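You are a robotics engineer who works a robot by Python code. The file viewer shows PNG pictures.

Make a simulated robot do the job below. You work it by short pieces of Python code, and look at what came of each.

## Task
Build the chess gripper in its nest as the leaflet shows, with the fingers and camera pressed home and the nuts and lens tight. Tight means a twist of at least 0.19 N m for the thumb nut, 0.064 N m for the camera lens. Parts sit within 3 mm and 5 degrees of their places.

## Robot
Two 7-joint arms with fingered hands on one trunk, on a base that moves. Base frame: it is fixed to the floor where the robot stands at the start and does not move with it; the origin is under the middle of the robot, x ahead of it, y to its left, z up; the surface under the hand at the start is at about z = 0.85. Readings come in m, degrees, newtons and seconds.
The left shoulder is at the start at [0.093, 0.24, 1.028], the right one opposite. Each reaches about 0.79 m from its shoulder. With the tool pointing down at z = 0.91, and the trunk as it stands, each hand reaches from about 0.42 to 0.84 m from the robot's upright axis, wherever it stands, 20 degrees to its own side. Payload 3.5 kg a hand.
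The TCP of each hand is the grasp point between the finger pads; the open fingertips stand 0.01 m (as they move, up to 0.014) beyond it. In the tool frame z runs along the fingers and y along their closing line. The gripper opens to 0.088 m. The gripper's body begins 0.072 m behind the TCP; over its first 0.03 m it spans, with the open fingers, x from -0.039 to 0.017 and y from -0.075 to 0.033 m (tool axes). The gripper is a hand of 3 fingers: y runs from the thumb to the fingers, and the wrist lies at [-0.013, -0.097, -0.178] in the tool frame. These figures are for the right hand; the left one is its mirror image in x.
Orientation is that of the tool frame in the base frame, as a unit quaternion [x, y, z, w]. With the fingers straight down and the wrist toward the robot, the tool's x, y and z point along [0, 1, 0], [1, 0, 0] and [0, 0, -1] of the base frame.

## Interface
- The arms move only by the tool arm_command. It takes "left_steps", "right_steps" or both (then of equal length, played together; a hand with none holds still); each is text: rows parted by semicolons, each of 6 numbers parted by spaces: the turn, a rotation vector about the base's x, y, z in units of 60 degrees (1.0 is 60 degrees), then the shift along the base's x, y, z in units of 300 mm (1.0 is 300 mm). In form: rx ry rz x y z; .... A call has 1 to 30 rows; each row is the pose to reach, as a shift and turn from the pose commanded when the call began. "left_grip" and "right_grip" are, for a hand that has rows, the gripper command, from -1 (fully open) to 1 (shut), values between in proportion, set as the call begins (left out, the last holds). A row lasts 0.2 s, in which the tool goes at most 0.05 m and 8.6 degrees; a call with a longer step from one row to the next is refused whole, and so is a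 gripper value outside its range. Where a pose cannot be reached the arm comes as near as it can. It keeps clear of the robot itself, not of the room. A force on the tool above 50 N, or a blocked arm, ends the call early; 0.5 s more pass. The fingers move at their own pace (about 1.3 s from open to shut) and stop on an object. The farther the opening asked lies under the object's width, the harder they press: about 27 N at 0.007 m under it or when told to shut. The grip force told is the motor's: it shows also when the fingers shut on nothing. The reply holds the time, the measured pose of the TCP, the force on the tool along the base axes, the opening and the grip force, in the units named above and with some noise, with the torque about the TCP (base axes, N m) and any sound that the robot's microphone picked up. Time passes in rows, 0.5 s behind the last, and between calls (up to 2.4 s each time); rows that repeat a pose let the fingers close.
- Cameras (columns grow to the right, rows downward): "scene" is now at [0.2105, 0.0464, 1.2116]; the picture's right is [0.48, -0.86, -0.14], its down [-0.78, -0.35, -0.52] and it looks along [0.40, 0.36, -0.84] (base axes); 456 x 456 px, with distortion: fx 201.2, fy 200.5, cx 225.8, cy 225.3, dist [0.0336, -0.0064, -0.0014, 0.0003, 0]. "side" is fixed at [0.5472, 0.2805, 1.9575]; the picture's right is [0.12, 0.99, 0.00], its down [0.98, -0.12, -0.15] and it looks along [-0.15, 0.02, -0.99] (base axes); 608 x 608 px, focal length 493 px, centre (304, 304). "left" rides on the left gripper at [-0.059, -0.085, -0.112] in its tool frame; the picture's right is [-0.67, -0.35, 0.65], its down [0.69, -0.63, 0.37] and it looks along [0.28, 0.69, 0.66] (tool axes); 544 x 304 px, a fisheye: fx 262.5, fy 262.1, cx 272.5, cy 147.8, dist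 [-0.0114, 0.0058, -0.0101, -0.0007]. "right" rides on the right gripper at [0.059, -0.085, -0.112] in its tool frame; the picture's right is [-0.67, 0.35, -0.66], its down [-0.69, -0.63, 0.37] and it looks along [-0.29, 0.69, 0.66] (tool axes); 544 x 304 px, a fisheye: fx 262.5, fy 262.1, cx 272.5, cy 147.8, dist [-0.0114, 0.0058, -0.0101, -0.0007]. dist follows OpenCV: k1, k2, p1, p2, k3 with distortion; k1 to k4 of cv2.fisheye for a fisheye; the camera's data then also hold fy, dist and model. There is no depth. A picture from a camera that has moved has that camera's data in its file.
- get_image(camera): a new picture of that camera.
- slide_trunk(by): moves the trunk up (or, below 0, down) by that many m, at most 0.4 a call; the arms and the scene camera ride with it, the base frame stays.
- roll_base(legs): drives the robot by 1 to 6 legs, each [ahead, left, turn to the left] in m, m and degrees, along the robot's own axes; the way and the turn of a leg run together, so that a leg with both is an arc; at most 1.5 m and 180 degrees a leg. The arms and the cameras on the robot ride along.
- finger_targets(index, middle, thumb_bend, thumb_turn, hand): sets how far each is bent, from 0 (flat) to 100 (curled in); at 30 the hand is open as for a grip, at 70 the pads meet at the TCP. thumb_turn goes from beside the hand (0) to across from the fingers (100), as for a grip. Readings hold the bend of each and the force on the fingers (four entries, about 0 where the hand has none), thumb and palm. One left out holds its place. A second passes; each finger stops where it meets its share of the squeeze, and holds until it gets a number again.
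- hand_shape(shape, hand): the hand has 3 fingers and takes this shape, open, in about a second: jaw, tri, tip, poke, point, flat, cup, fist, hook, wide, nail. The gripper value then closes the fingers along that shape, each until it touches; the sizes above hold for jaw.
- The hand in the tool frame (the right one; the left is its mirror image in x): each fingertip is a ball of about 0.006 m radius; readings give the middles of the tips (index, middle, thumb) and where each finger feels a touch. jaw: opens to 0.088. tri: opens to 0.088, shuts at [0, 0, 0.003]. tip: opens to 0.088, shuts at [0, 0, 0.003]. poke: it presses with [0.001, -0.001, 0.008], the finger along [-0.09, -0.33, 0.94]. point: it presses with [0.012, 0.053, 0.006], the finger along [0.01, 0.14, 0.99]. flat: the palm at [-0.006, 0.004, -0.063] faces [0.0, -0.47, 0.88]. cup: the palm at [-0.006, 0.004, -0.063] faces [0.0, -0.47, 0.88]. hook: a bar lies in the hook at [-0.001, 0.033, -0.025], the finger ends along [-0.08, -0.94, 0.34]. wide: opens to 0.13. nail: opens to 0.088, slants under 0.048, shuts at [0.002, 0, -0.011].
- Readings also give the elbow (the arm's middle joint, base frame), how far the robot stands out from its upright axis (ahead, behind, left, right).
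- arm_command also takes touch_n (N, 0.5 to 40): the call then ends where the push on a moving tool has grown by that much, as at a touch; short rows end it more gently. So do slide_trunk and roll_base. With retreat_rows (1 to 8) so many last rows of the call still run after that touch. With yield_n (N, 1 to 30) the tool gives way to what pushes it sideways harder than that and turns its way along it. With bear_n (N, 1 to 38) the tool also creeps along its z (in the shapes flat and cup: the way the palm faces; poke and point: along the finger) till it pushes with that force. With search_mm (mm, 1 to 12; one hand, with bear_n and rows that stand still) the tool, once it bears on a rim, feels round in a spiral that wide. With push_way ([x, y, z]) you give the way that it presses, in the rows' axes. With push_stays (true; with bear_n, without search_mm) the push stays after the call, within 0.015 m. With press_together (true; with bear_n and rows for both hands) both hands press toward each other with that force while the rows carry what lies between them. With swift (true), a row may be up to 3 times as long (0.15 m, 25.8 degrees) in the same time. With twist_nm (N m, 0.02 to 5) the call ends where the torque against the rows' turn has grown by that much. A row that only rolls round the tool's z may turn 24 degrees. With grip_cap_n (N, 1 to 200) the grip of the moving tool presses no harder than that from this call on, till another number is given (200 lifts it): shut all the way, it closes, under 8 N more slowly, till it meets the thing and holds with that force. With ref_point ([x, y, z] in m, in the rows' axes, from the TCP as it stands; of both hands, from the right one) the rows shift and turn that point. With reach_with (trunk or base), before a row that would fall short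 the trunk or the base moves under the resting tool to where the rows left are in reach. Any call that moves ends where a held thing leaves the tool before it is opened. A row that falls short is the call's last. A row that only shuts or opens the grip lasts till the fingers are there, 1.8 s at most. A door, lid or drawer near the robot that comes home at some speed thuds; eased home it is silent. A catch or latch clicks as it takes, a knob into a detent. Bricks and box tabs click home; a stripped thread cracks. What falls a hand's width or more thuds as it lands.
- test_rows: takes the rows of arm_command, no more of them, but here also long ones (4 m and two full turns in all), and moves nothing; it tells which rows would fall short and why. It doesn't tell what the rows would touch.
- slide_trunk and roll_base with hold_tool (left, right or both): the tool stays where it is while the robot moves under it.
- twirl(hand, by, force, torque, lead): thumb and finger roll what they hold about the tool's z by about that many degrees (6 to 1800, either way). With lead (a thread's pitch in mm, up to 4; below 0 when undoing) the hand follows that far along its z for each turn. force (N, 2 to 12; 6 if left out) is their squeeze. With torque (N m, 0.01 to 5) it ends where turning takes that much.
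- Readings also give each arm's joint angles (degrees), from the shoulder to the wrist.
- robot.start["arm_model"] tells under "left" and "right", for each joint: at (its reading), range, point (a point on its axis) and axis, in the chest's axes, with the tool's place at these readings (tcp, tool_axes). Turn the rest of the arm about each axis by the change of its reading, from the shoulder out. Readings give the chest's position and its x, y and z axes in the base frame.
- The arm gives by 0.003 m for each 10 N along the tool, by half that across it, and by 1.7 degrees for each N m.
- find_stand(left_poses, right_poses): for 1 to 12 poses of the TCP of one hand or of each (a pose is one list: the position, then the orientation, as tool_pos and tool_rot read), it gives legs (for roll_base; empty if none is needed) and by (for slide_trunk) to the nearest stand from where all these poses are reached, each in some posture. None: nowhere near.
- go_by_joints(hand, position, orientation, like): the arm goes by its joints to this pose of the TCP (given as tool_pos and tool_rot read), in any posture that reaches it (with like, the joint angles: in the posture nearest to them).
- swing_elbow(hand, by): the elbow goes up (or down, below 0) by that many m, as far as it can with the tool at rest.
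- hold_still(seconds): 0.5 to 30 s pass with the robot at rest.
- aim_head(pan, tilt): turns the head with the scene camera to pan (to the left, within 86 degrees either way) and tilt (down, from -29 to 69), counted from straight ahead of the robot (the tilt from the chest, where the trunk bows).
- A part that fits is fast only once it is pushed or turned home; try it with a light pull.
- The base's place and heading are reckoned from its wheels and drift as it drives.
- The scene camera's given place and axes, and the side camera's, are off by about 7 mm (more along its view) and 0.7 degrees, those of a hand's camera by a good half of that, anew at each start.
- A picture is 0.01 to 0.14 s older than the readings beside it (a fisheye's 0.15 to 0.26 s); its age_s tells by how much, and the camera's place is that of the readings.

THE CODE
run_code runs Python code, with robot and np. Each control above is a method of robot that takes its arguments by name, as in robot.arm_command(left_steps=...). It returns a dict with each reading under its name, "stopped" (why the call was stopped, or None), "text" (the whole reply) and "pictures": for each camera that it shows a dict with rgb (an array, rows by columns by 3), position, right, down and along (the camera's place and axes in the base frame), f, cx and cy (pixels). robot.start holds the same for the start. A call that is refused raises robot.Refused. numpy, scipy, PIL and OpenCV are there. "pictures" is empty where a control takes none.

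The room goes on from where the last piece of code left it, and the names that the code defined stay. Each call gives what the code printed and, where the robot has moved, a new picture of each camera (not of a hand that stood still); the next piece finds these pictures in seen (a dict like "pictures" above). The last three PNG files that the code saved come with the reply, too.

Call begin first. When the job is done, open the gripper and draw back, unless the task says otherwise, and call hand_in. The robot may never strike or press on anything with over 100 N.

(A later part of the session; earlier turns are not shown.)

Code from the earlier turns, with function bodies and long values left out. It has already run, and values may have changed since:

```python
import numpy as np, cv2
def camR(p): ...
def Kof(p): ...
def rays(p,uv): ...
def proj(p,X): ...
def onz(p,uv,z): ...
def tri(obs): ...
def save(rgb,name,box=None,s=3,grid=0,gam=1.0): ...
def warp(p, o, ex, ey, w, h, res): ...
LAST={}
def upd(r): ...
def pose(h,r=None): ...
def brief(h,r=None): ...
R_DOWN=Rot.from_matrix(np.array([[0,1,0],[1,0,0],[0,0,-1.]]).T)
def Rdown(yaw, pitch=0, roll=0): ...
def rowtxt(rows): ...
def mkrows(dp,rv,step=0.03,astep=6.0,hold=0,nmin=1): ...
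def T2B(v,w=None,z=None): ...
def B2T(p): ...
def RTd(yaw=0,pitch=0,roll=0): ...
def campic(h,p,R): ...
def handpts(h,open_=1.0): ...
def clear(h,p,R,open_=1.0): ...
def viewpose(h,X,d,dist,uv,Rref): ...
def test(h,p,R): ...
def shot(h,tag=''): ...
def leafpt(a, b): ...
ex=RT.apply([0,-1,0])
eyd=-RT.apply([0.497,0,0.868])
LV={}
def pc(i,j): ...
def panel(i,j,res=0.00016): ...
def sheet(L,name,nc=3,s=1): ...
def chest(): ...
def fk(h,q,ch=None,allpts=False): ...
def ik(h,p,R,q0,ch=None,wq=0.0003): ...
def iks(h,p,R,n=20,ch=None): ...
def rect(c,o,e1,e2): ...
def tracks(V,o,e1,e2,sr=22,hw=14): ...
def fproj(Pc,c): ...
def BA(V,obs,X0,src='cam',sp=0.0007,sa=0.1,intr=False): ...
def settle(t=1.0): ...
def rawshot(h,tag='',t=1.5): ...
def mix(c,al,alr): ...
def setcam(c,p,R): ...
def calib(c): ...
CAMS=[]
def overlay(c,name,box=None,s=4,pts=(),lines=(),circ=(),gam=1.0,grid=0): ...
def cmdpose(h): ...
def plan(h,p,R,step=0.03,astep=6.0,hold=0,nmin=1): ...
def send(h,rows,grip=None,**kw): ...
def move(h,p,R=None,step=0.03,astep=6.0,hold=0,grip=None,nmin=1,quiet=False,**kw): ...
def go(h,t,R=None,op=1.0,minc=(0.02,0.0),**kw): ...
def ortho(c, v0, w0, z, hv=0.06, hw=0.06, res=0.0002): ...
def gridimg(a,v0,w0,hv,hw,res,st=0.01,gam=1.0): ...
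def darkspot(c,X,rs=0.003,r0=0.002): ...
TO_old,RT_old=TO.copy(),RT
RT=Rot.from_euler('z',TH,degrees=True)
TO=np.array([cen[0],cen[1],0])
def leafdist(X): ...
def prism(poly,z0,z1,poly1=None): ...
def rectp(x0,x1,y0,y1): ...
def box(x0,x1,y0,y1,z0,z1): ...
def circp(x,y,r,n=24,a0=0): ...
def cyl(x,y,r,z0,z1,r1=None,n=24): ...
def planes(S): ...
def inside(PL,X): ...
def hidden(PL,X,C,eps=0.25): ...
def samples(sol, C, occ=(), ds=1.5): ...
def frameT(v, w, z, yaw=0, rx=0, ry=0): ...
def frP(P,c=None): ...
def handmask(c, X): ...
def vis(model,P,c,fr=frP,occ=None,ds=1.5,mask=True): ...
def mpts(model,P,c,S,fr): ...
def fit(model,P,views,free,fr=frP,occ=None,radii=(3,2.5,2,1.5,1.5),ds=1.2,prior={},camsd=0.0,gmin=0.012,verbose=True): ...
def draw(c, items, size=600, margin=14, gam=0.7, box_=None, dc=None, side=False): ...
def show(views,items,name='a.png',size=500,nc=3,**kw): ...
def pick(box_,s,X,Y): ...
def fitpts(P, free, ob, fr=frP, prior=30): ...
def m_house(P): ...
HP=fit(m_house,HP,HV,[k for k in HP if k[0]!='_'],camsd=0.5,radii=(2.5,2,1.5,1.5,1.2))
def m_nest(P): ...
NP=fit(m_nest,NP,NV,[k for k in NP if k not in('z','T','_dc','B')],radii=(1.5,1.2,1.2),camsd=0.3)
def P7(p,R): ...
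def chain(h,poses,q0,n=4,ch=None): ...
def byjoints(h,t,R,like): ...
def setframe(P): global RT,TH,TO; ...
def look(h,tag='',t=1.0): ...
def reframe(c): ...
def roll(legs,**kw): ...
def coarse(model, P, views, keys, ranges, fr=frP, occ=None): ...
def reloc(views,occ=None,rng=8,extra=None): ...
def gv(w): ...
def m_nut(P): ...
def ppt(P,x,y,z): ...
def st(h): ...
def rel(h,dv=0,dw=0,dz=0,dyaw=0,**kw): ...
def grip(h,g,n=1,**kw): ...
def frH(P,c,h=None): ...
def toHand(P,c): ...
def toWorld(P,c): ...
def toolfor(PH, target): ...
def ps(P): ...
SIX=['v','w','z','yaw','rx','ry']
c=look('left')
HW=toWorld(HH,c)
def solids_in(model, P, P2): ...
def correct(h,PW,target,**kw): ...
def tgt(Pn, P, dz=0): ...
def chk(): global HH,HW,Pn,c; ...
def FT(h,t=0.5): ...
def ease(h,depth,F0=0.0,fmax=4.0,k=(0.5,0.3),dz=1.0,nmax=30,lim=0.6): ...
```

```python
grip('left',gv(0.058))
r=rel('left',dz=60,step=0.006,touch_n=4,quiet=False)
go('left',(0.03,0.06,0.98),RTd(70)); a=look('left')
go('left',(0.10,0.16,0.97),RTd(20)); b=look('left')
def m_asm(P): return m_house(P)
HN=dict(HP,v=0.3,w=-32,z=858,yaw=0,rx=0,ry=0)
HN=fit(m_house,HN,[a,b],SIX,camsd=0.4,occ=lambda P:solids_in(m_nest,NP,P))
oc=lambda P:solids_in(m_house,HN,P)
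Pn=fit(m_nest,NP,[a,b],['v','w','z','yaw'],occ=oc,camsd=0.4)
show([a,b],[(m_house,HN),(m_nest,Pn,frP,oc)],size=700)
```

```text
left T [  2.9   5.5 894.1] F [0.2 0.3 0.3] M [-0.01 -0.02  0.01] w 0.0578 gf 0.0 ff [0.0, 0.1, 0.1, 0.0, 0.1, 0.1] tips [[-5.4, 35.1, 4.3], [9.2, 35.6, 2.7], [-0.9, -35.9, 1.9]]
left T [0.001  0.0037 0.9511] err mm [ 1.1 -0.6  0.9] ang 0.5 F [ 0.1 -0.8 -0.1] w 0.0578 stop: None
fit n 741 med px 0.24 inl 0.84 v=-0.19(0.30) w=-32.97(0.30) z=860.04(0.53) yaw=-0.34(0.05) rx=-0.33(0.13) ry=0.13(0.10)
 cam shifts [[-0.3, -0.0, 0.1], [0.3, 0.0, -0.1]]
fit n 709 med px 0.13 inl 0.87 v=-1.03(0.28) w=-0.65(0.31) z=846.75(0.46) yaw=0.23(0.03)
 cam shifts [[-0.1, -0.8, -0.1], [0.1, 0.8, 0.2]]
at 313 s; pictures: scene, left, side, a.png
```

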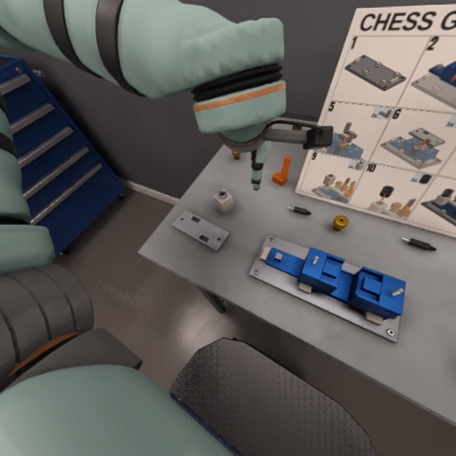

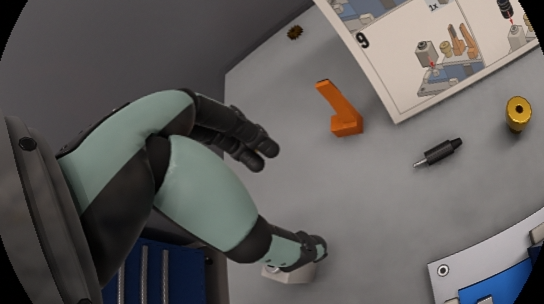

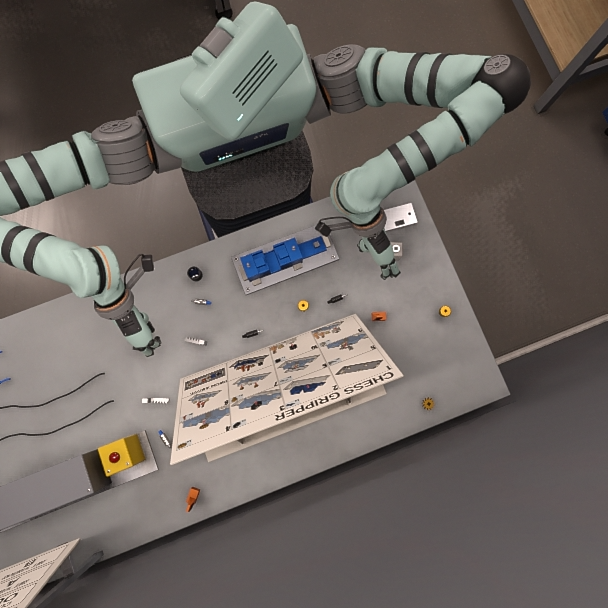

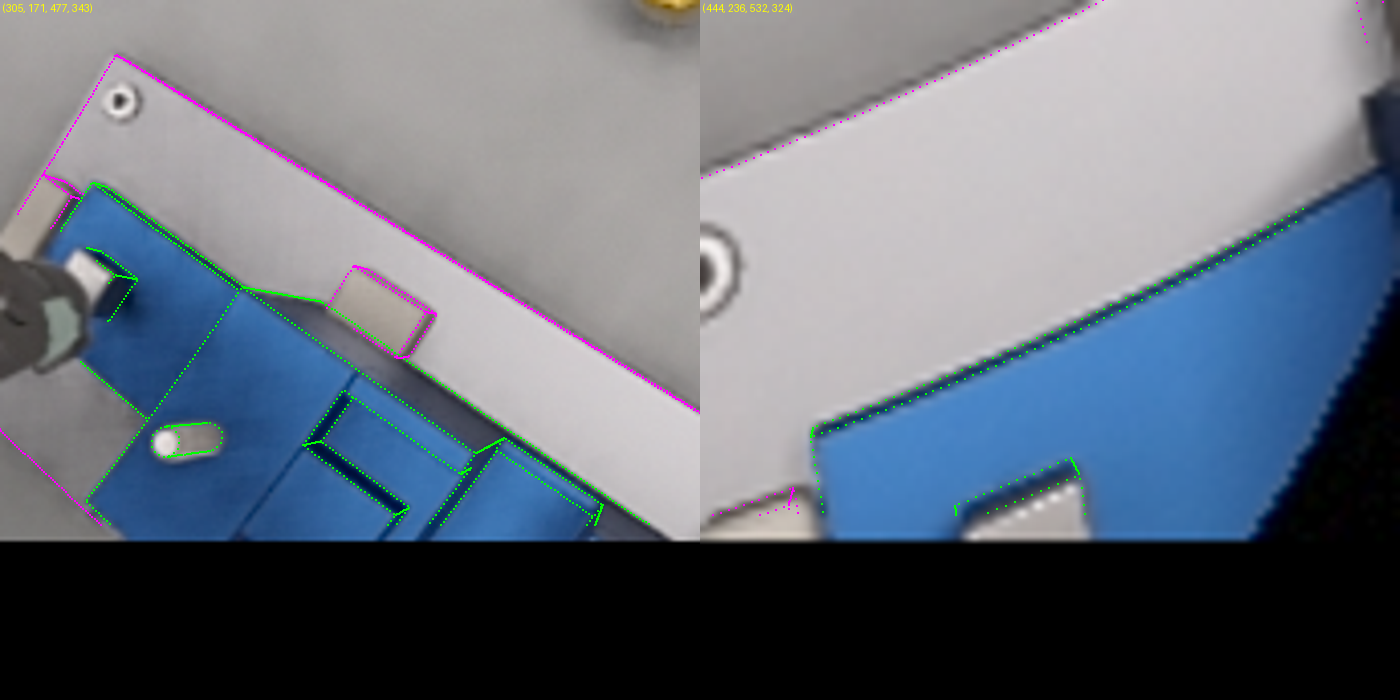

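```python
go('left',(0.13,0.20,1.0),RTd(0),grip=0.8)
roll([[-0.11,0,0]])
go('left',(0.04,0.12,0.97),RTd(-25),op=0.1); a=look('left','asm')
go('right',(0.04,-0.17,0.97),RTd(25),op=0.1); b=look('right','asm')
HN.update(v=0.3,w=-32.2,z=858,yaw=-0.2,rx=0,ry=0); HN.pop('_dc',None)
reloc([a,b],extra=lambda:solids_in(m_house,HN,NP))
HN=fit(m_house,HN,[a,b],['v','w','z','yaw'],camsd=0.4,occ=lambda P:solids_in(m_nest,NP,P))
oc=lambda P:solids_in(m_house,HN,P)
Pn=fit(m_nest,NP,[a,b],['v','w','z','yaw'],occ=oc,camsd=0.4)
show([a,b],[(m_house,HN),(m_nest,Pn,frP,oc)],size=750,margin=25); print(LAST['left_joint angles'],LAST['right_joint angles'])
```

```text
roll None [-0.1828, 0.1643, 13.0] [-0.4663  0.0092  0.    ]
fit n 4327 med px 0.33 inl 0.77 v=2.75(0.28) w=-0.94(0.29) yaw=-0.02(0.02)
 cam shifts [[-0.2, 0.0, 0.0], [0.2, -0.0, -0.1]]
fit n 2654 med px 0.25 inl 0.84 v=-0.16(0.28) w=-31.51(0.29) z=859.13(0.30) yaw=-0.29(0.02)
 cam shifts [[-0.1, -0.7, -0.5], [0.1, 0.7, 0.5]]
fit n 1870 med px 0.37 inl 0.71 v=0.18(0.28) w=-0.44(0.29) z=849.85(0.32) yaw=0.06(0.02)
 cam shifts [[-0.1, -0.1, -0.0], [0.1, 0.1, 0.0]]
[125.8, 76.7, -95.3, 125.7, -117.9, 65.2, -138.1] [132.6, 82.0, -106.2, 124.4, -110.2, 56.3, -146.2]
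at 322 s; pictures: scene, right, left, side, a.png
```

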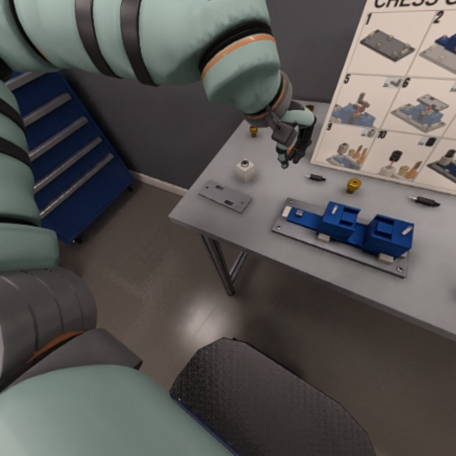

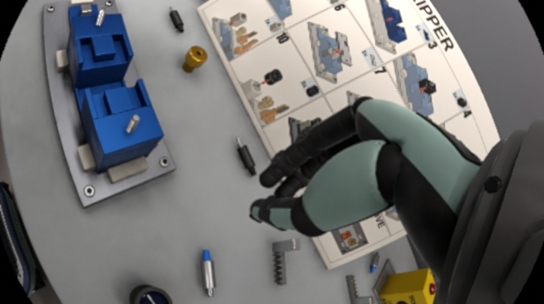

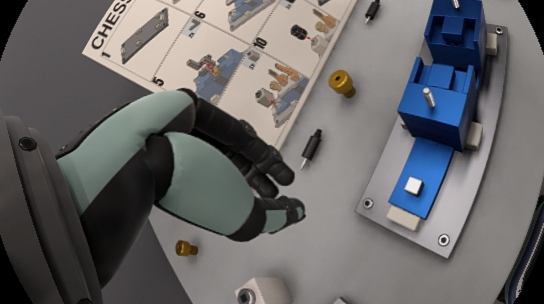

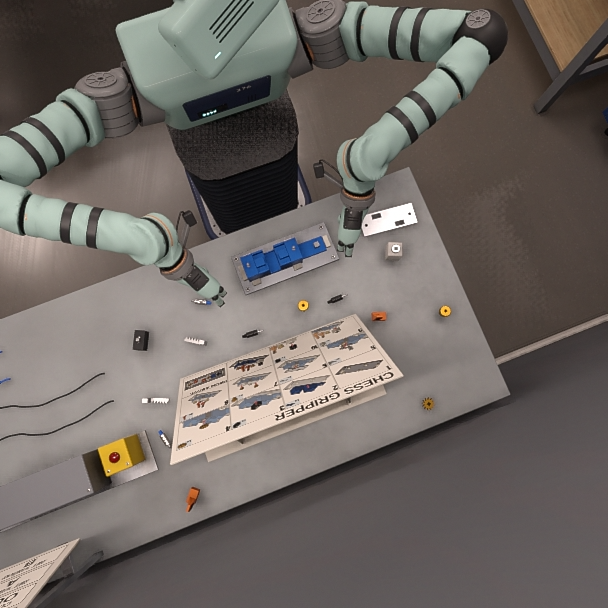

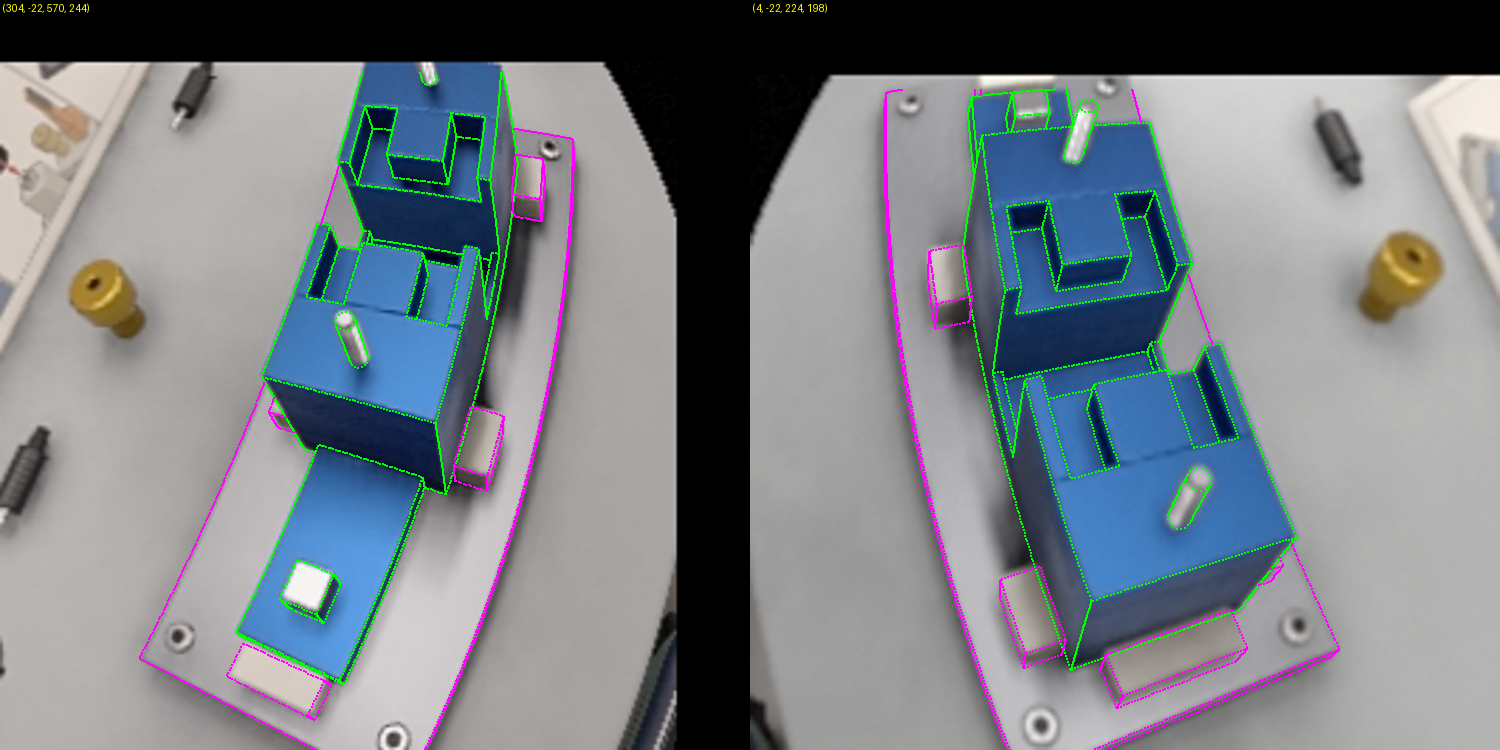

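```python
AV=[a,b]
SV=[]
for t,y,pi in [((0.08,-0.33,0.95),0,0),((0.09,-0.42,0.925),0,0),((0.16,-0.40,0.93),-20,0),((0.12,-0.30,0.93),-20,0)]:
    try: go('right',t,RTd(y,pi),op=0.1)
    except RuntimeError as e: print(t,str(e)[:200]); continue
    c=look('right','servo'); SV.append(c); print(LAST['right_joint angles'])
sheet(SV,'a.png',2,1.4)
```

```text
[128.2, 95.1, -111.7, 114.6, -116.3, 60.0, -145.8]
[121.0, 100.3, -112.0, 104.1, -106.1, 50.7, -162.2]
[124.7, 83.4, -116.3, 92.2, -115.9, 59.1, -136.3]
[129.1, 80.0, -115.1, 108.9, -127.2, 69.9, -118.6]
at 332 s; pictures: scene, right, side, a.png
```

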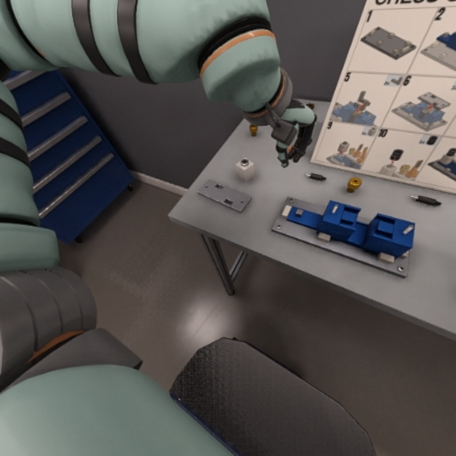

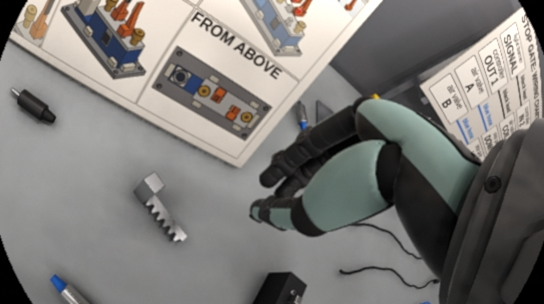

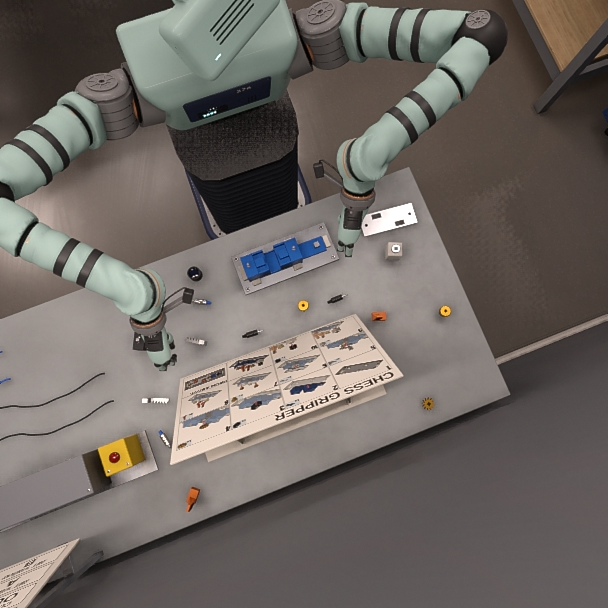

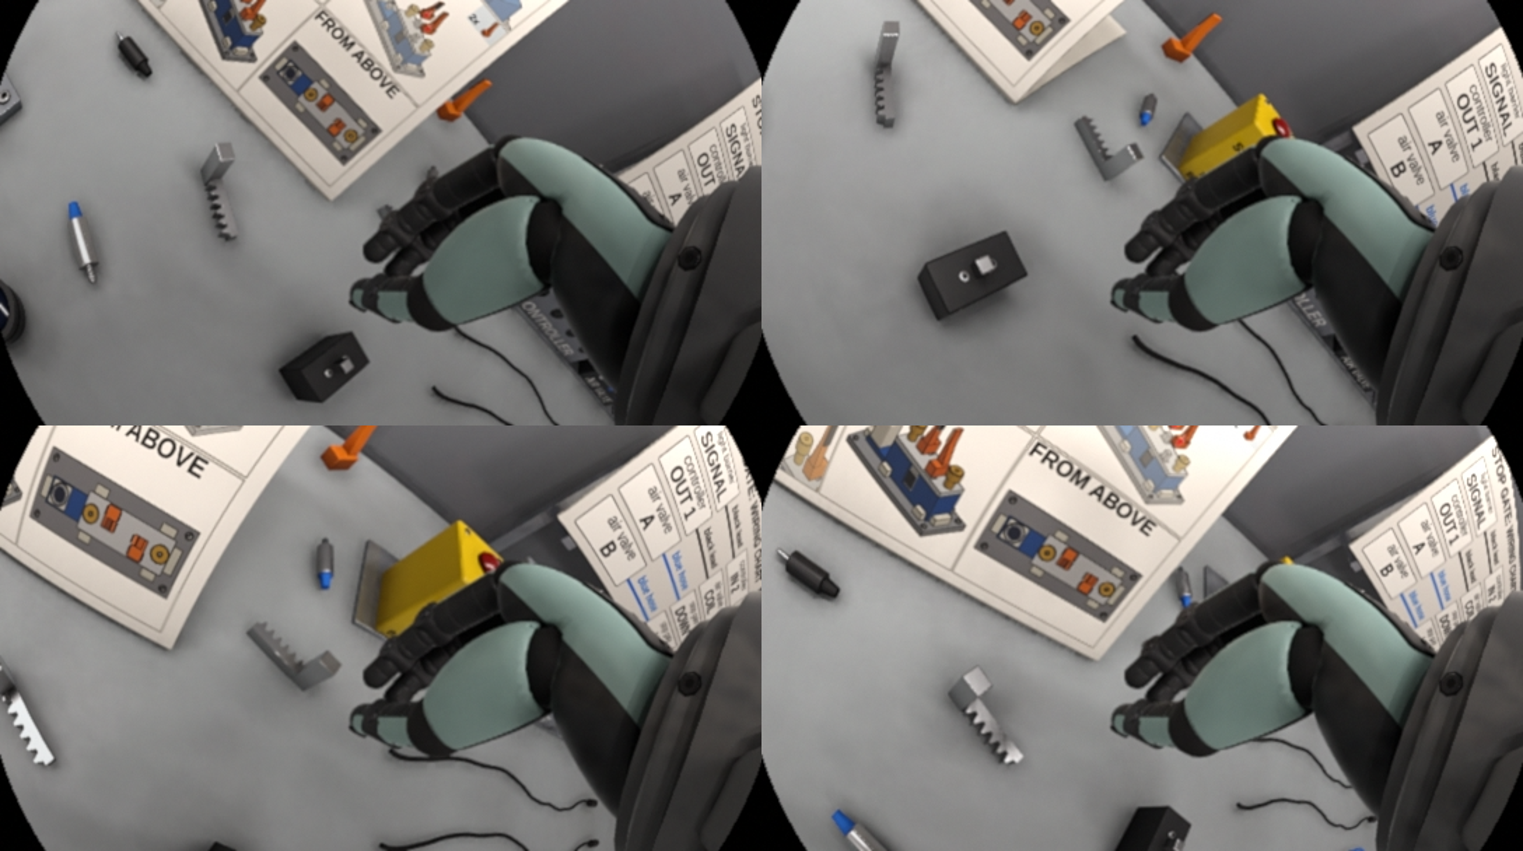

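```python
save(SV[1]['rgb'],'a.png',(100,150,200,240),9,10,0.55)
a,b=pc(0,2)
def lw(c,a0,b0,w,h,res): 
    o=TO_old+RT_old.apply(np.array([0.177,0.108,0.855])+np.array([0,-a0,0])+b0*np.array([0.497,0,0.868])); return warp(c,o,ex,eyd,w,h,res)
i3=lw(LV[0,2],a-0.015,b+0.04,0.045,0.045,0.00007); a,b=pc(0,3); i4=lw(LV[0,3],a-0.015,b+0.03,0.045,0.045,0.00007)
save(np.hstack([i3,i4]),'b.png',None,1,0,0.6)
```

```text
at 332 s; pictures: a.png, b.png
```

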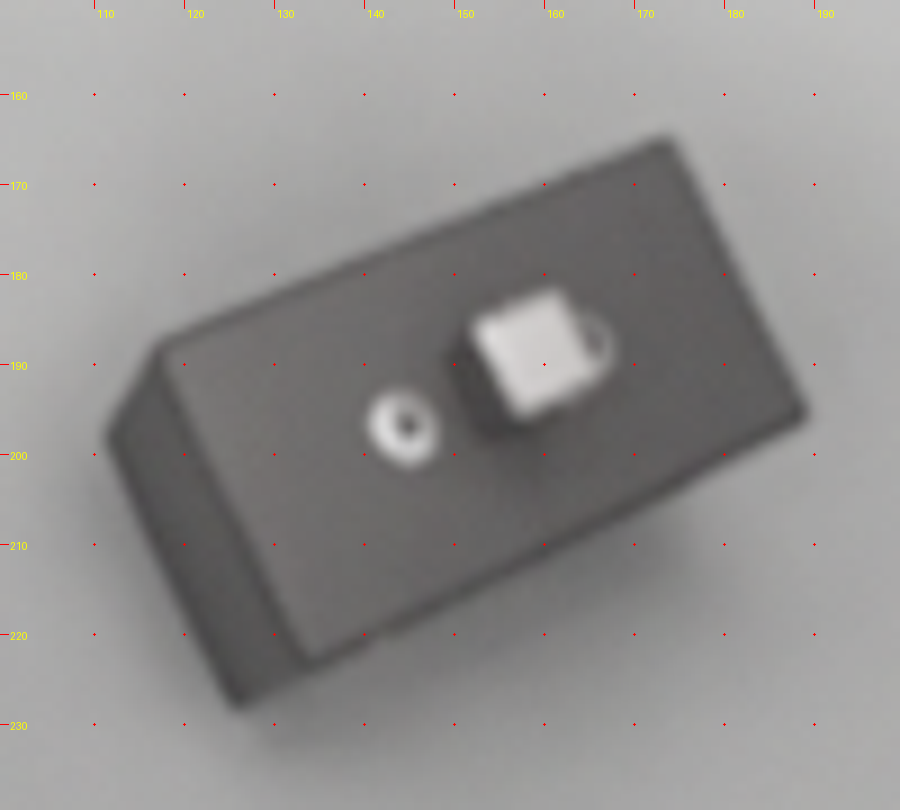

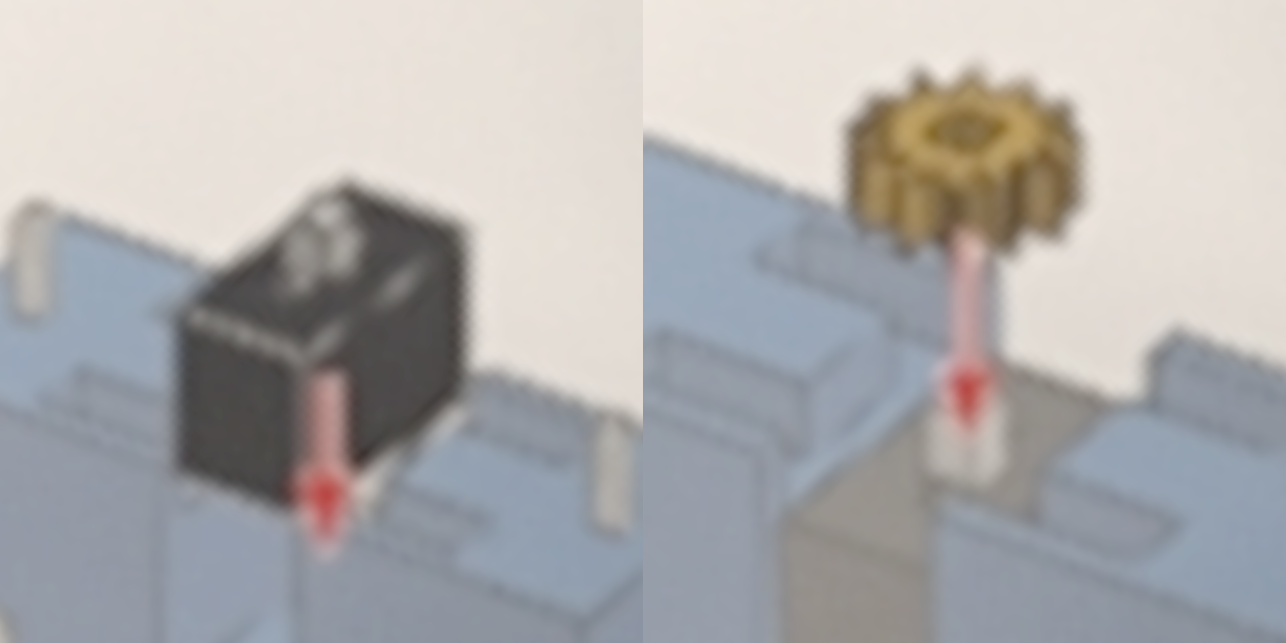

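```python
def m_servo(P): return [box(-P['A'],P['A'],-P['B'],P['B'],0,P['H']),box(-P['S'],P['S'],-P['S'],P['S'],P['H'],P['SH'])]
bx=(100,150); c=SV[1]
O=[(c,lambda P,s=s,t=t,z=z:(s*P['A'],t*P['B'],z*P['H']),pick(bx,9,X,Y)) for s,t,z,X,Y in[(1,1,1,668,133),(1,-1,1,810,415),(-1,1,1,158,345),(-1,-1,1,308,665),(-1,1,0,103,435),(-1,-1,0,235,712)]]
O+=[(c,lambda P:(0,0,P['SH']),pick(bx,9,538,354)),(SV[0],lambda P:(0,0,P['SH']),np.array([347/1.4,366/1.4])-.5),(SV[0],lambda P:(P['A'],-P['B'],P['H']),np.array([370/1.4,360/1.4])-.5),(SV[0],lambda P:(-P['A'],P['B'],0),np.array([279/1.4,370/1.4])-.5)]
SP=dict(v=60,w=-365,z=850,yaw=-20,A=21,B=11.5,H=28,S=3,SH=37)
SP=fitpts(SP,['v','w','yaw','A','B','H','SH'],O)
SP=fit(m_servo,SP,[SV[0],SV[1],SV[3]],['v','w','yaw','A','B','H','SH','S'],camsd=0.4)
show([SV[0],SV[1],SV[3]],[(m_servo,SP)],size=450,margin=8,gam=0.55)
def m_rack(P):
    # x: toward the teeth; y: along the bar, upright at y=0, the bar runs to +y
    U,Vv=P['U'],P['V']; S=[box(-U,U,-Vv,Vv,0,P['H']),box(-U,P['xr'],Vv,P['L'],0,P['BH'])]
    for k in range(P['n']):
        y=P['y0']+k*P['p']; S.append(prism([(P['xr'],y-P['t0']),(P['xt'],y-P['t1']),(P['xt'],y+P['t1']),(P['xr'],y+P['t0'])],0,P['BH']))
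    return S
save(np.hstack([np.asarray(save(SV[3]['rgb'],'b.png',(120,160,200,255),8,10,0.8)),np.asarray(save(SV[0]['rgb'],'b.png',(120,90,200,185),8,10,0.8))]),'b.png',None,1)
save(np.hstack([np.asarray(save(SV[2]['rgb'],'c.png',(170,120,250,200),8,10,0.8)),np.asarray(save(SV[2]['rgb'],'c.png',(0,170,80,250),8,10,0.8))]),'c.png',None,1)
```

```text
pts 1.2 v=61.6 w=-369.4 yaw=-24.4 A=21.5 B=11.5 H=28.3 SH=37.8
fit n 667 med px 0.16 inl 0.86 v=61.45(0.25) w=-369.64(0.27) yaw=-24.85(0.14) A=21.50(0.08) B=11.74(0.05) H=28.55(0.22) SH=38.04(0.29) S=3.26(0.07)
 cam shifts [[0.0, -0.1, 0.3], [0.1, -0.1, -0.4], [-0.1, 0.2, 0.0]]
at 332 s; pictures: a.png, b.png, c.png
```

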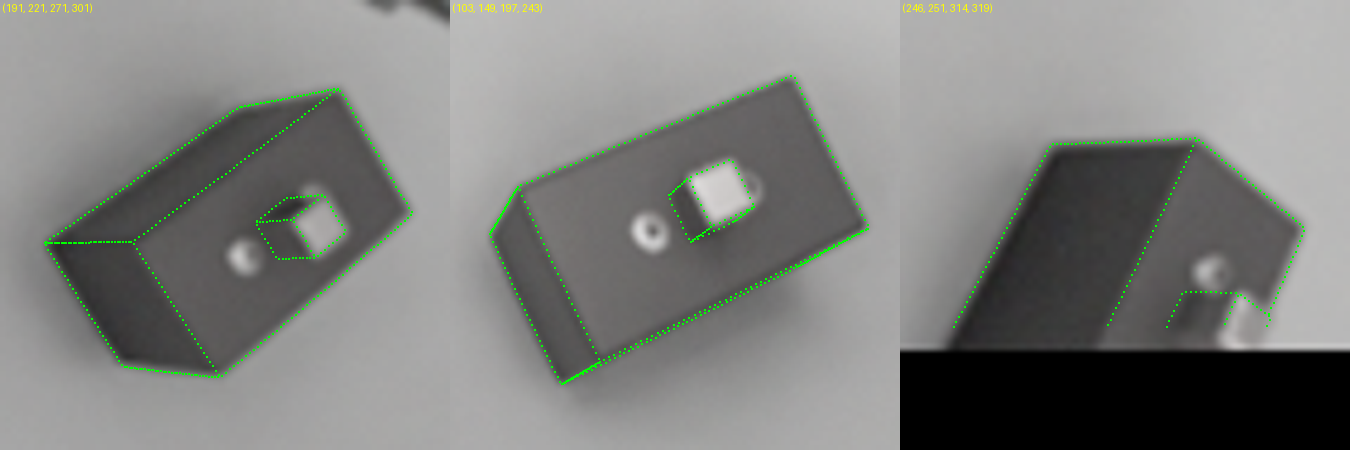

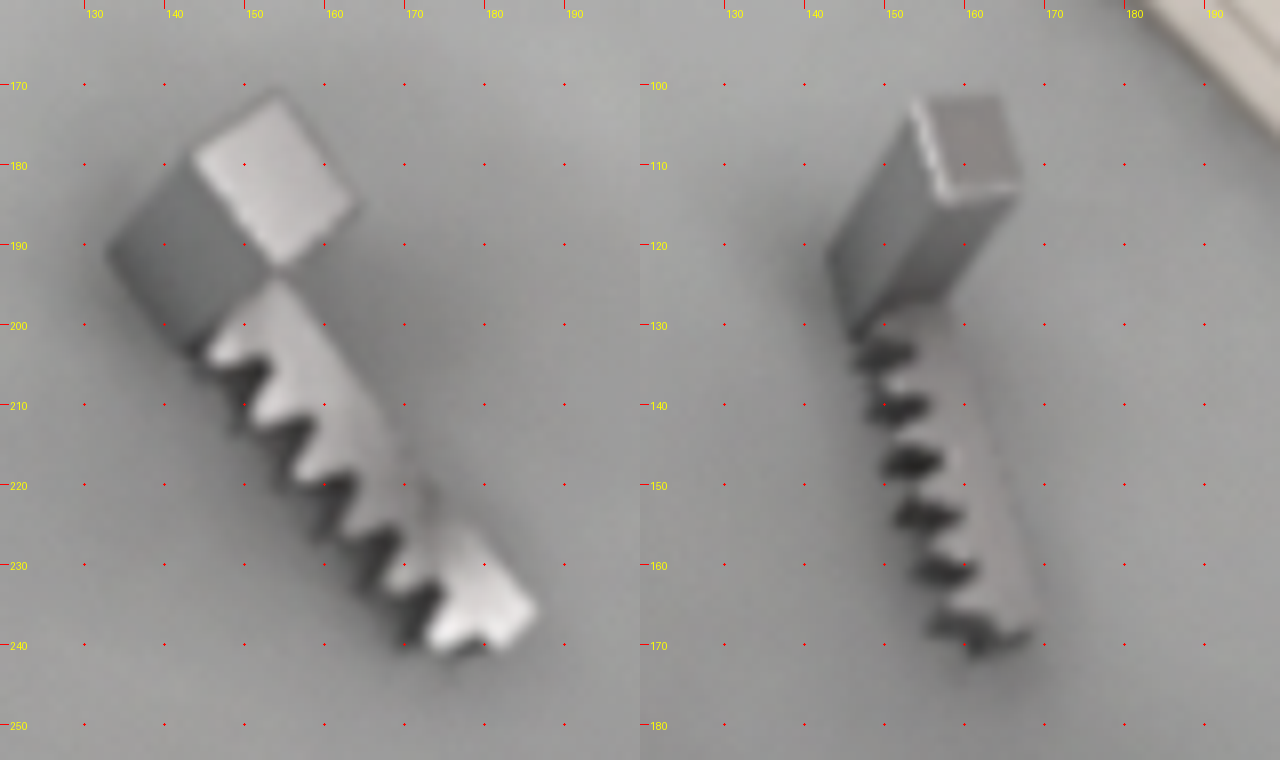

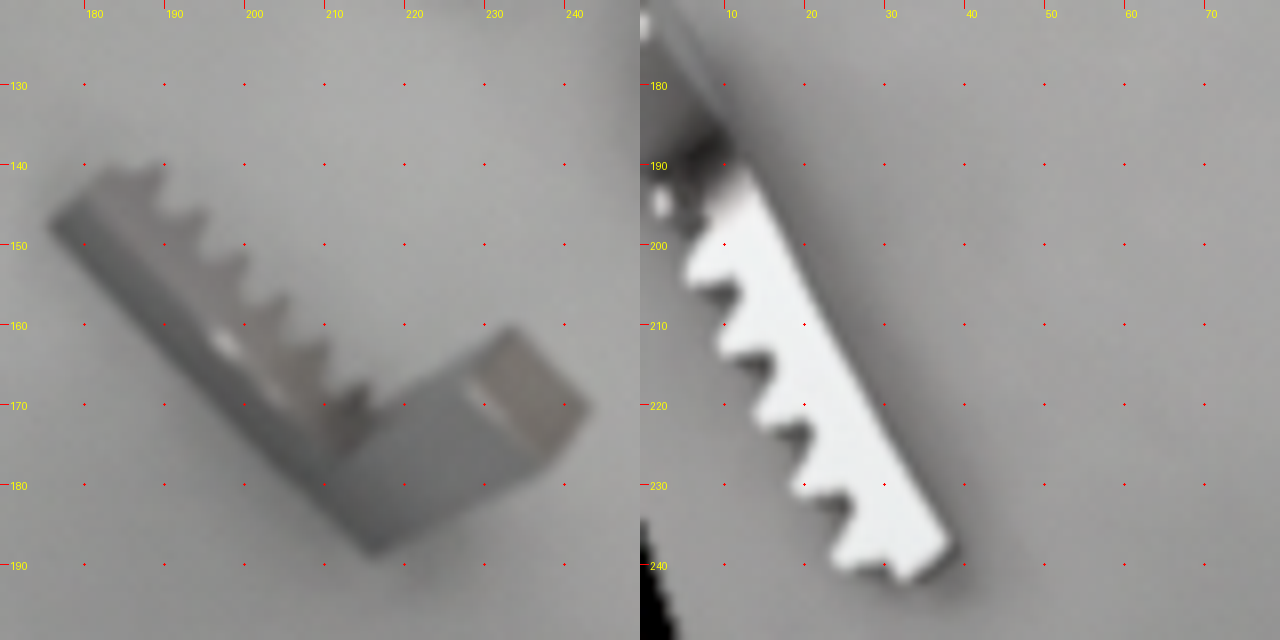

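```python
def shape(h,s):
    r=upd(robot.hand_shape(shape=s,hand=h)); settle(0.5); st(h); return r
g=ppt(SP,0,0,0)
go('right',(g[0],g[1],0.95),RTd(SP['yaw']),op=0.1)
shape('right','tip')
grip('right',gv(0.056))
go('right',(g[0],g[1],0.91)); c=look('right')
S1=fit(m_servo,SP,[c],['v','w','yaw']); print(B2T(c['tp']))
save(c['rgb'],'a.png',(150,60,450,304),3.5,0,0.6)
```

```text
right T [  61.  -367.2  949.8] F [ 0.   0.1 -0.3] M [-0.01  0.   -0.02] w 0.0784 gf 0.0 ff [0.0, 0.0, 0.1, 0.0, 0.0, 0.0] tips [[-0.2, 46.1, 3.3], [-7.0, -3.2, -40.4], [-0.1, -49.6, 0.4]]
right T [  61.  -367.2  949.8] F [-0.  -0.  -0.3] M [ 0.02 -0.03  0.  ] w 0.0602 gf 0.1 ff [0.0, 0.0, 0.0, 0.0, 0.1, 0.0] tips [[-0.5, 34.1, 3.9], [-7.0, -3.2, -40.4], [0.4, -34.4, 3.4]]
fit n 215 med px 0.23 inl 0.88 v=61.76(0.07) w=-370.17(0.08) yaw=-25.43(0.26)
[ 0.0608 -0.3687  0.9105]
at 339 s; pictures: scene, right, side, a.png
```

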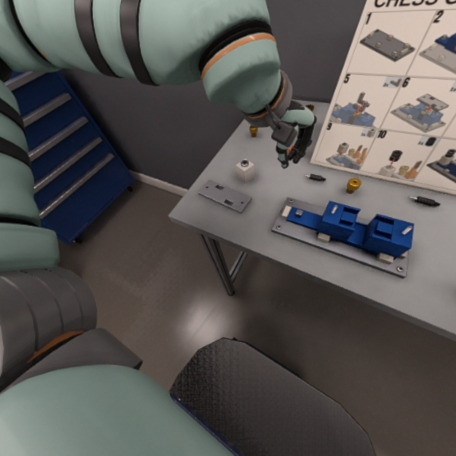

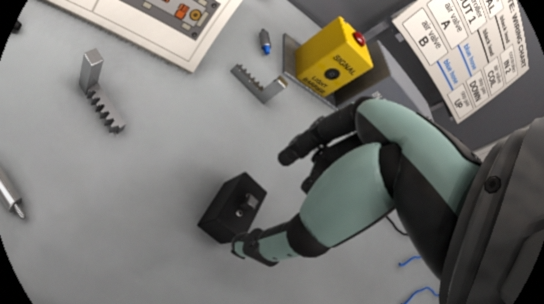

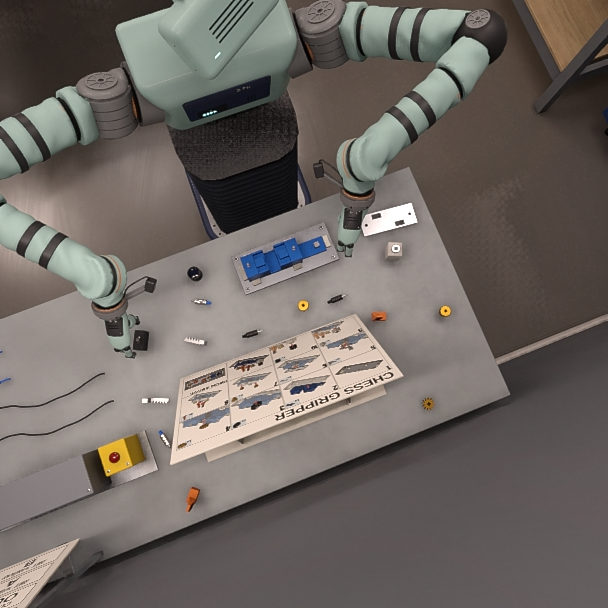

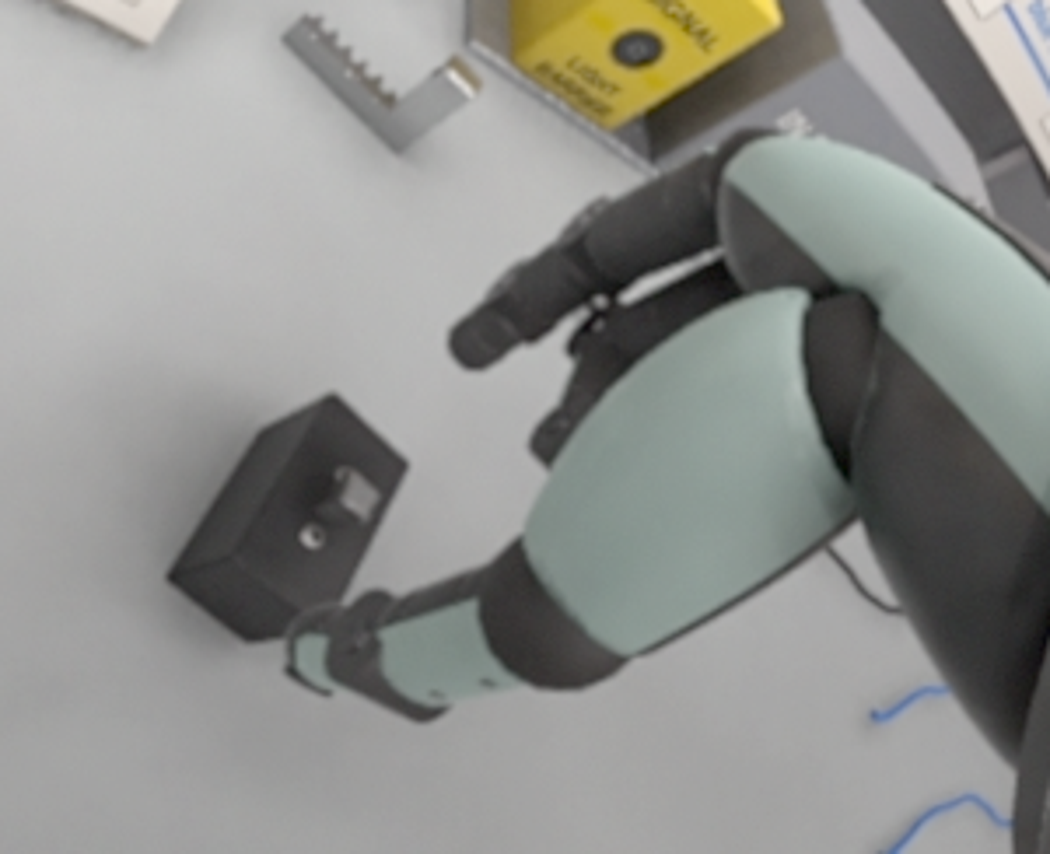

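```python
def aim(h,t,R=None,n=2,tol=0.5,**kw):
    # go, then correct by the mean of the tool and camera readings
    r=go(h,t,R,**kw)
    return r
g=ppt(S1,0,0,0)
r=go('right',(g[0],g[1],0.8745),touch_n=3,step=0.008,quiet=False); c=look('right'); S2=fit(m_servo,S1,[c],['v','w','z','yaw'],prior={'z':0.5}); print('in hand',ps(toHand(S2,c)))
Q=toHand(S2,c)
d=cmdpose('right')[1]*R_DOWN.inv(); dd=RT.inv().apply(d.apply([Q['v'],Q['w'],0])); print(dd)
if np.hypot(dd[0],dd[1])>0.7: rel('right',dv=dd[0],dw=dd[1])
grip('right',1.0,grip_cap_n=15)
rel('right',dz=20,step=0.006); c=look('right'); st('right')
SH=fit(m_servo,dict(Q,v=0,w=0),[c],SIX,fr=frH,radii=(4,3,2.5,2,1.5,1.2)); print(ps(toWorld(SH,c)))
show([c],[(m_servo,SH,frH)],size=600,gam=0.5)
```

```text
right T [ 0.0615 -0.369   0.8746] err mm [-0.3  1.1  0.1] ang 0.3 F [-0.7  0.2  0. ] w 0.0602 stop: None
fit n 166 med px 0.15 inl 0.89 v=62.63(0.19) w=-370.34(0.24) z=849.89(0.32) yaw=-25.18(0.23)
in hand v=1.64 w=-0.42 z=-24.81 yaw=-0.34 rx=-0.18 ry=0.08
[ 1.3156 -1.0727  0.    ]
right T [  61.5 -369.4  874.3] F [-0.3  0.   0.1] M [ 0.04 -0.01  0.  ] w 0.0359 gf 14.8 ff [13.8, 0.0, 0.0, 0.1, 13.9, 0.1] tips [[-0.1, 23.4, 2.7], [-6.8, -3.2, -45.9], [0.1, -27.0, 3.2]]
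right T [  62.  -370.4  894.8] F [-0.2 -0.1 -0.8] M [ 0.02 -0.01  0.  ] w 0.035 gf 14.6 ff [13.8, 0.0, 0.1, 0.0, 13.9, 0.0] tips [[-0.1, 23.4, 2.7], [-7.2, -1.6, -49.0], [-0.5, -26.8, 3.3]]
fit n 149 med px 0.08 inl 0.94 v=-1.63(0.41) w=-1.00(0.20) z=-23.48(0.47) yaw=0.14(0.25) rx=-1.28(0.23) ry=0.33(0.62)
v=60.37 w=-370.54 z=871.74 yaw=-24.74 rx=-1.10 ry=0.29
at 346 s; pictures: scene, right, side, a.png
```

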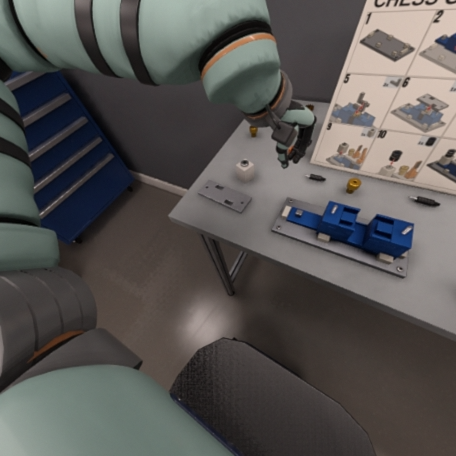

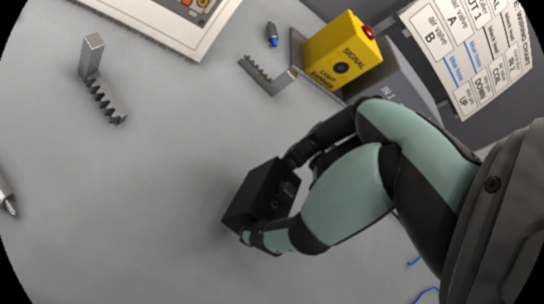

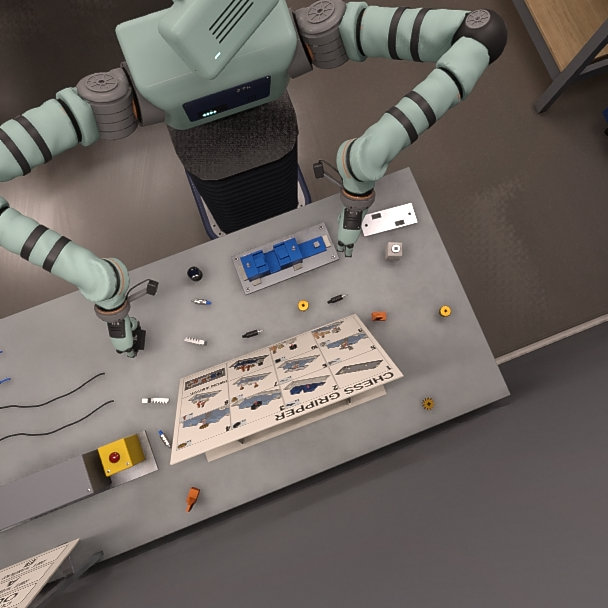

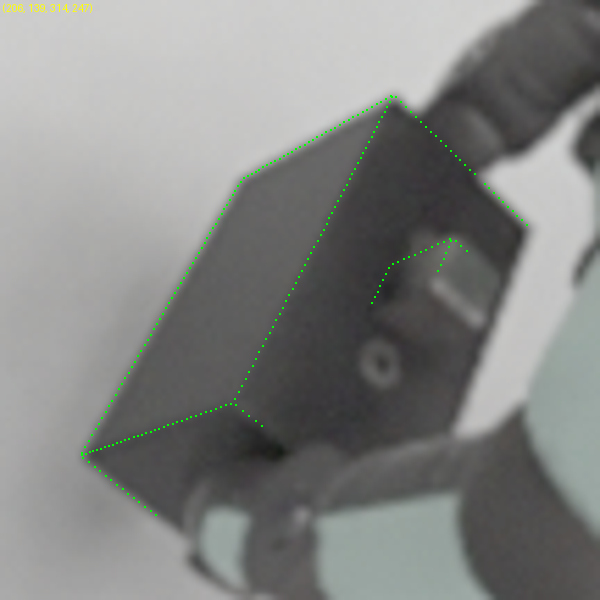

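```python
lib6 = r'''
def capsules(h,t):
    s=1 if h=='right' else -1; caps=[]
    for k,x in((0,0.010),(1,-0.012)):
        kn=np.array([s*x,0.028,-0.072]); mid=(kn+t[k])/2; L=np.linalg.norm(t[k]-kn); e=(t[k]-kn)/L; nn=np.cross(e,[1,0,0]); nn*=np.sign(nn[1]+nn[2]*0.5)
        mid=mid+nn*min(0.02,np.sqrt(max(0.0,0.044**2-(L/2)**2))*0.7)
        caps+=[(t[k],t[k]*0.6+mid*0.4,0.0068),(t[k]*0.6+mid*0.4,mid,0.009),(mid,kn,0.011)]
    tb=np.array([0,-0.025,-0.075]); a=t[2]*0.75+tb*0.25+[0,-0.003,0]; b=t[2]*0.5+tb*0.5+[0,-0.003,0]
    caps+=[(t[2],a,0.0082),(a,b,0.0095),(b,tb,0.014),(tb,np.array([0,0,-0.1]),0.025)]
    return caps
def handmask(c,X):
    o=np.zeros(len(X),bool)
    H=[(c['cam'],c['tp'],c['tR'],c['tips'],True)]+list(c.get('others',[]))
    for h,tp,tR,t,own in H:
        caps=capsules(h,t); s=1 if h=='right' else -1
        if not own: caps+=[(np.array([-0.01*s,-0.01,-0.09]),np.array([-0.013*s,-0.097,-0.178]),0.04),(np.array([0.059*s,-0.085,-0.112]),np.array([0.03*s,-0.09,-0.15]),0.02)]
        C=tR.inv().apply(c['position']-tp); Y=tR.inv().apply(X-tp); D=Y-C; L=np.linalg.norm(D,axis=1); D/=L[:,None]
        for a,b,r in caps:
            for f in np.linspace(0,1,7):
                q=a+(b-a)*f-C; al=D@q; o|=(al>0)&(al<L+r*0.5)&(q@q-al**2<r*r)
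    return o
def look(h,tag='',t=1.0):
    c=calib(rawshot(h,tag,t)); c['tips']=np.array(LAST[h+'_fingertips']); c['frame']=(TO.copy(),RT)
    g='left' if h=='right' else 'right'; c['others']=[(g,*pose(g),np.array(LAST[g+'_fingertips']),False)]
    CAMS.append(c); return c
def look2(t=0.8):
    return {'left':look('left',t=t),'right':look('right',t=0)}
PLACED=[]
def occ_for(items): return lambda P:[S for m,Q in items for S in solids_in(m,Q,P)]
def anchor(c,held=(),verbose=True,radii=(2.5,2,1.5,1.2),ref=None):
    model,P0=ref or (m_house,HN)
    P=fit(model,P0,[c],['v','w','z'],occ=occ_for([(m_nest,NP)]+[x for x in PLACED if x[0] is not model or x[1] is not P0]+list(held)),radii=radii,prior={'v':1,'w':1,'z':1},verbose=False,ds=1.5)
    d=np.array([P[k]-P0[k] for k in('v','w','z')])
    if verbose: print('anchor',c['cam'],d.round(1),end='; ')
    s=RT.apply(d*1e-3); return dict(c,position=c['position']-s,tp=c['tp']-s)
def inH(x,y,z,yaw=0,**kw):
    t=ppt(HN,x,y,z)*1000; return dict(kw,v=t[0],w=t[1],z=t[2],yaw=HN['yaw']+yaw,rx=0,ry=0)
def relH(P):
    o,R=frP(P); o2,R2=frP(HN); d=R2.inv().apply(o-o2)*1000; e=(R2.inv()*R).as_euler('xyz',degrees=True)
    return 'x=%.2f y=%.2f z=%.2f yaw=%.2f rx=%.2f ry=%.2f'%(*d,e[2],e[0],e[1])
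def measure(h,model,PH,free=SIX,cams=('left','right'),radii=(3,2.5,2,1.5,1.2),name='a.png',size=550,margin=22,gam=0.6,prior={},ref=None,pre=None,**kw):
    L={}
    for i,k in enumerate(cams): L[k]=look(k,t=0.8 if i==0 else 0)
    PW=toWorld(PH,L[h]); vs=[anchor(L[k],[(model,PW)],ref=ref) for k in cams]; ch=vs[list(cams).index(h)]
    PW=toWorld(PH,ch); oc=occ_for([(m_house,HN)]+PLACED)
    if pre: PW=coarse(model,PW,vs,['v','w','z'],[np.arange(-pre,pre+.1,1.0)]*3,occ=oc)
    PW=fit(model,PW,vs,list(free),occ=oc,radii=radii,prior=prior,ds=0.8,**kw); PW.pop('_dc')
    print(' in housing:',relH(PW)); PH=toHand(PW,ch); print(' in hand:',ps(PH))
    if name: show(vs,[(model,PW,frP,oc),(m_house,HN,frP,occ_for([(model,PW)]+PLACED))],name,size=size,margin=margin,gam=gam)
    return PW,PH,vs
'''
open('lib6.py','w').write(lib6); exec(lib6)
HN.pop('_dc',None); SH.pop('_dc',None)
go('right',(0.062,-0.37,0.965),step=0.015)
ST=inH(0,0,9,0)
p,R=toolfor(SH,dict(ST,z=ST['z']+70)); print(B2T(p))
go('right',(0.02,-0.15,0.97),R,step=0.02)
go('right',B2T(p),R,step=0.015)
p,R=toolfor(SH,dict(ST,z=ST['z']+45)); go('right',B2T(p),R,step=0.01)
SW,SH,vs=measure('right',m_servo,SH)
```

```text
[ 0.0013 -0.0311  0.9616]
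right T [ 0.0029 -0.0272  0.9356] err mm [ 1.5  3.8 -1. ] ang 0.3 F [ 0.2 -0.5 -0.4] w 0.0353 stop: None
anchor left [-0.3  0.3  1.8]; anchor right [0.6 0.5 1.1]; fit n 525 med px 0.28 inl 0.81 v=0.18(0.14) w=-29.28(0.10) z=910.73(0.15) yaw=0.66(0.19) rx=0.73(0.22) ry=0.20(0.24)
 in housing: x=0.33 y=2.23 z=51.60 yaw=0.94 rx=0.73 ry=0.20
 in hand: v=-1.17 w=-1.37 z=-24.46 yaw=1.19 rx=-0.69 ry=0.71
at 355 s; pictures: scene, right, side, a.png
```

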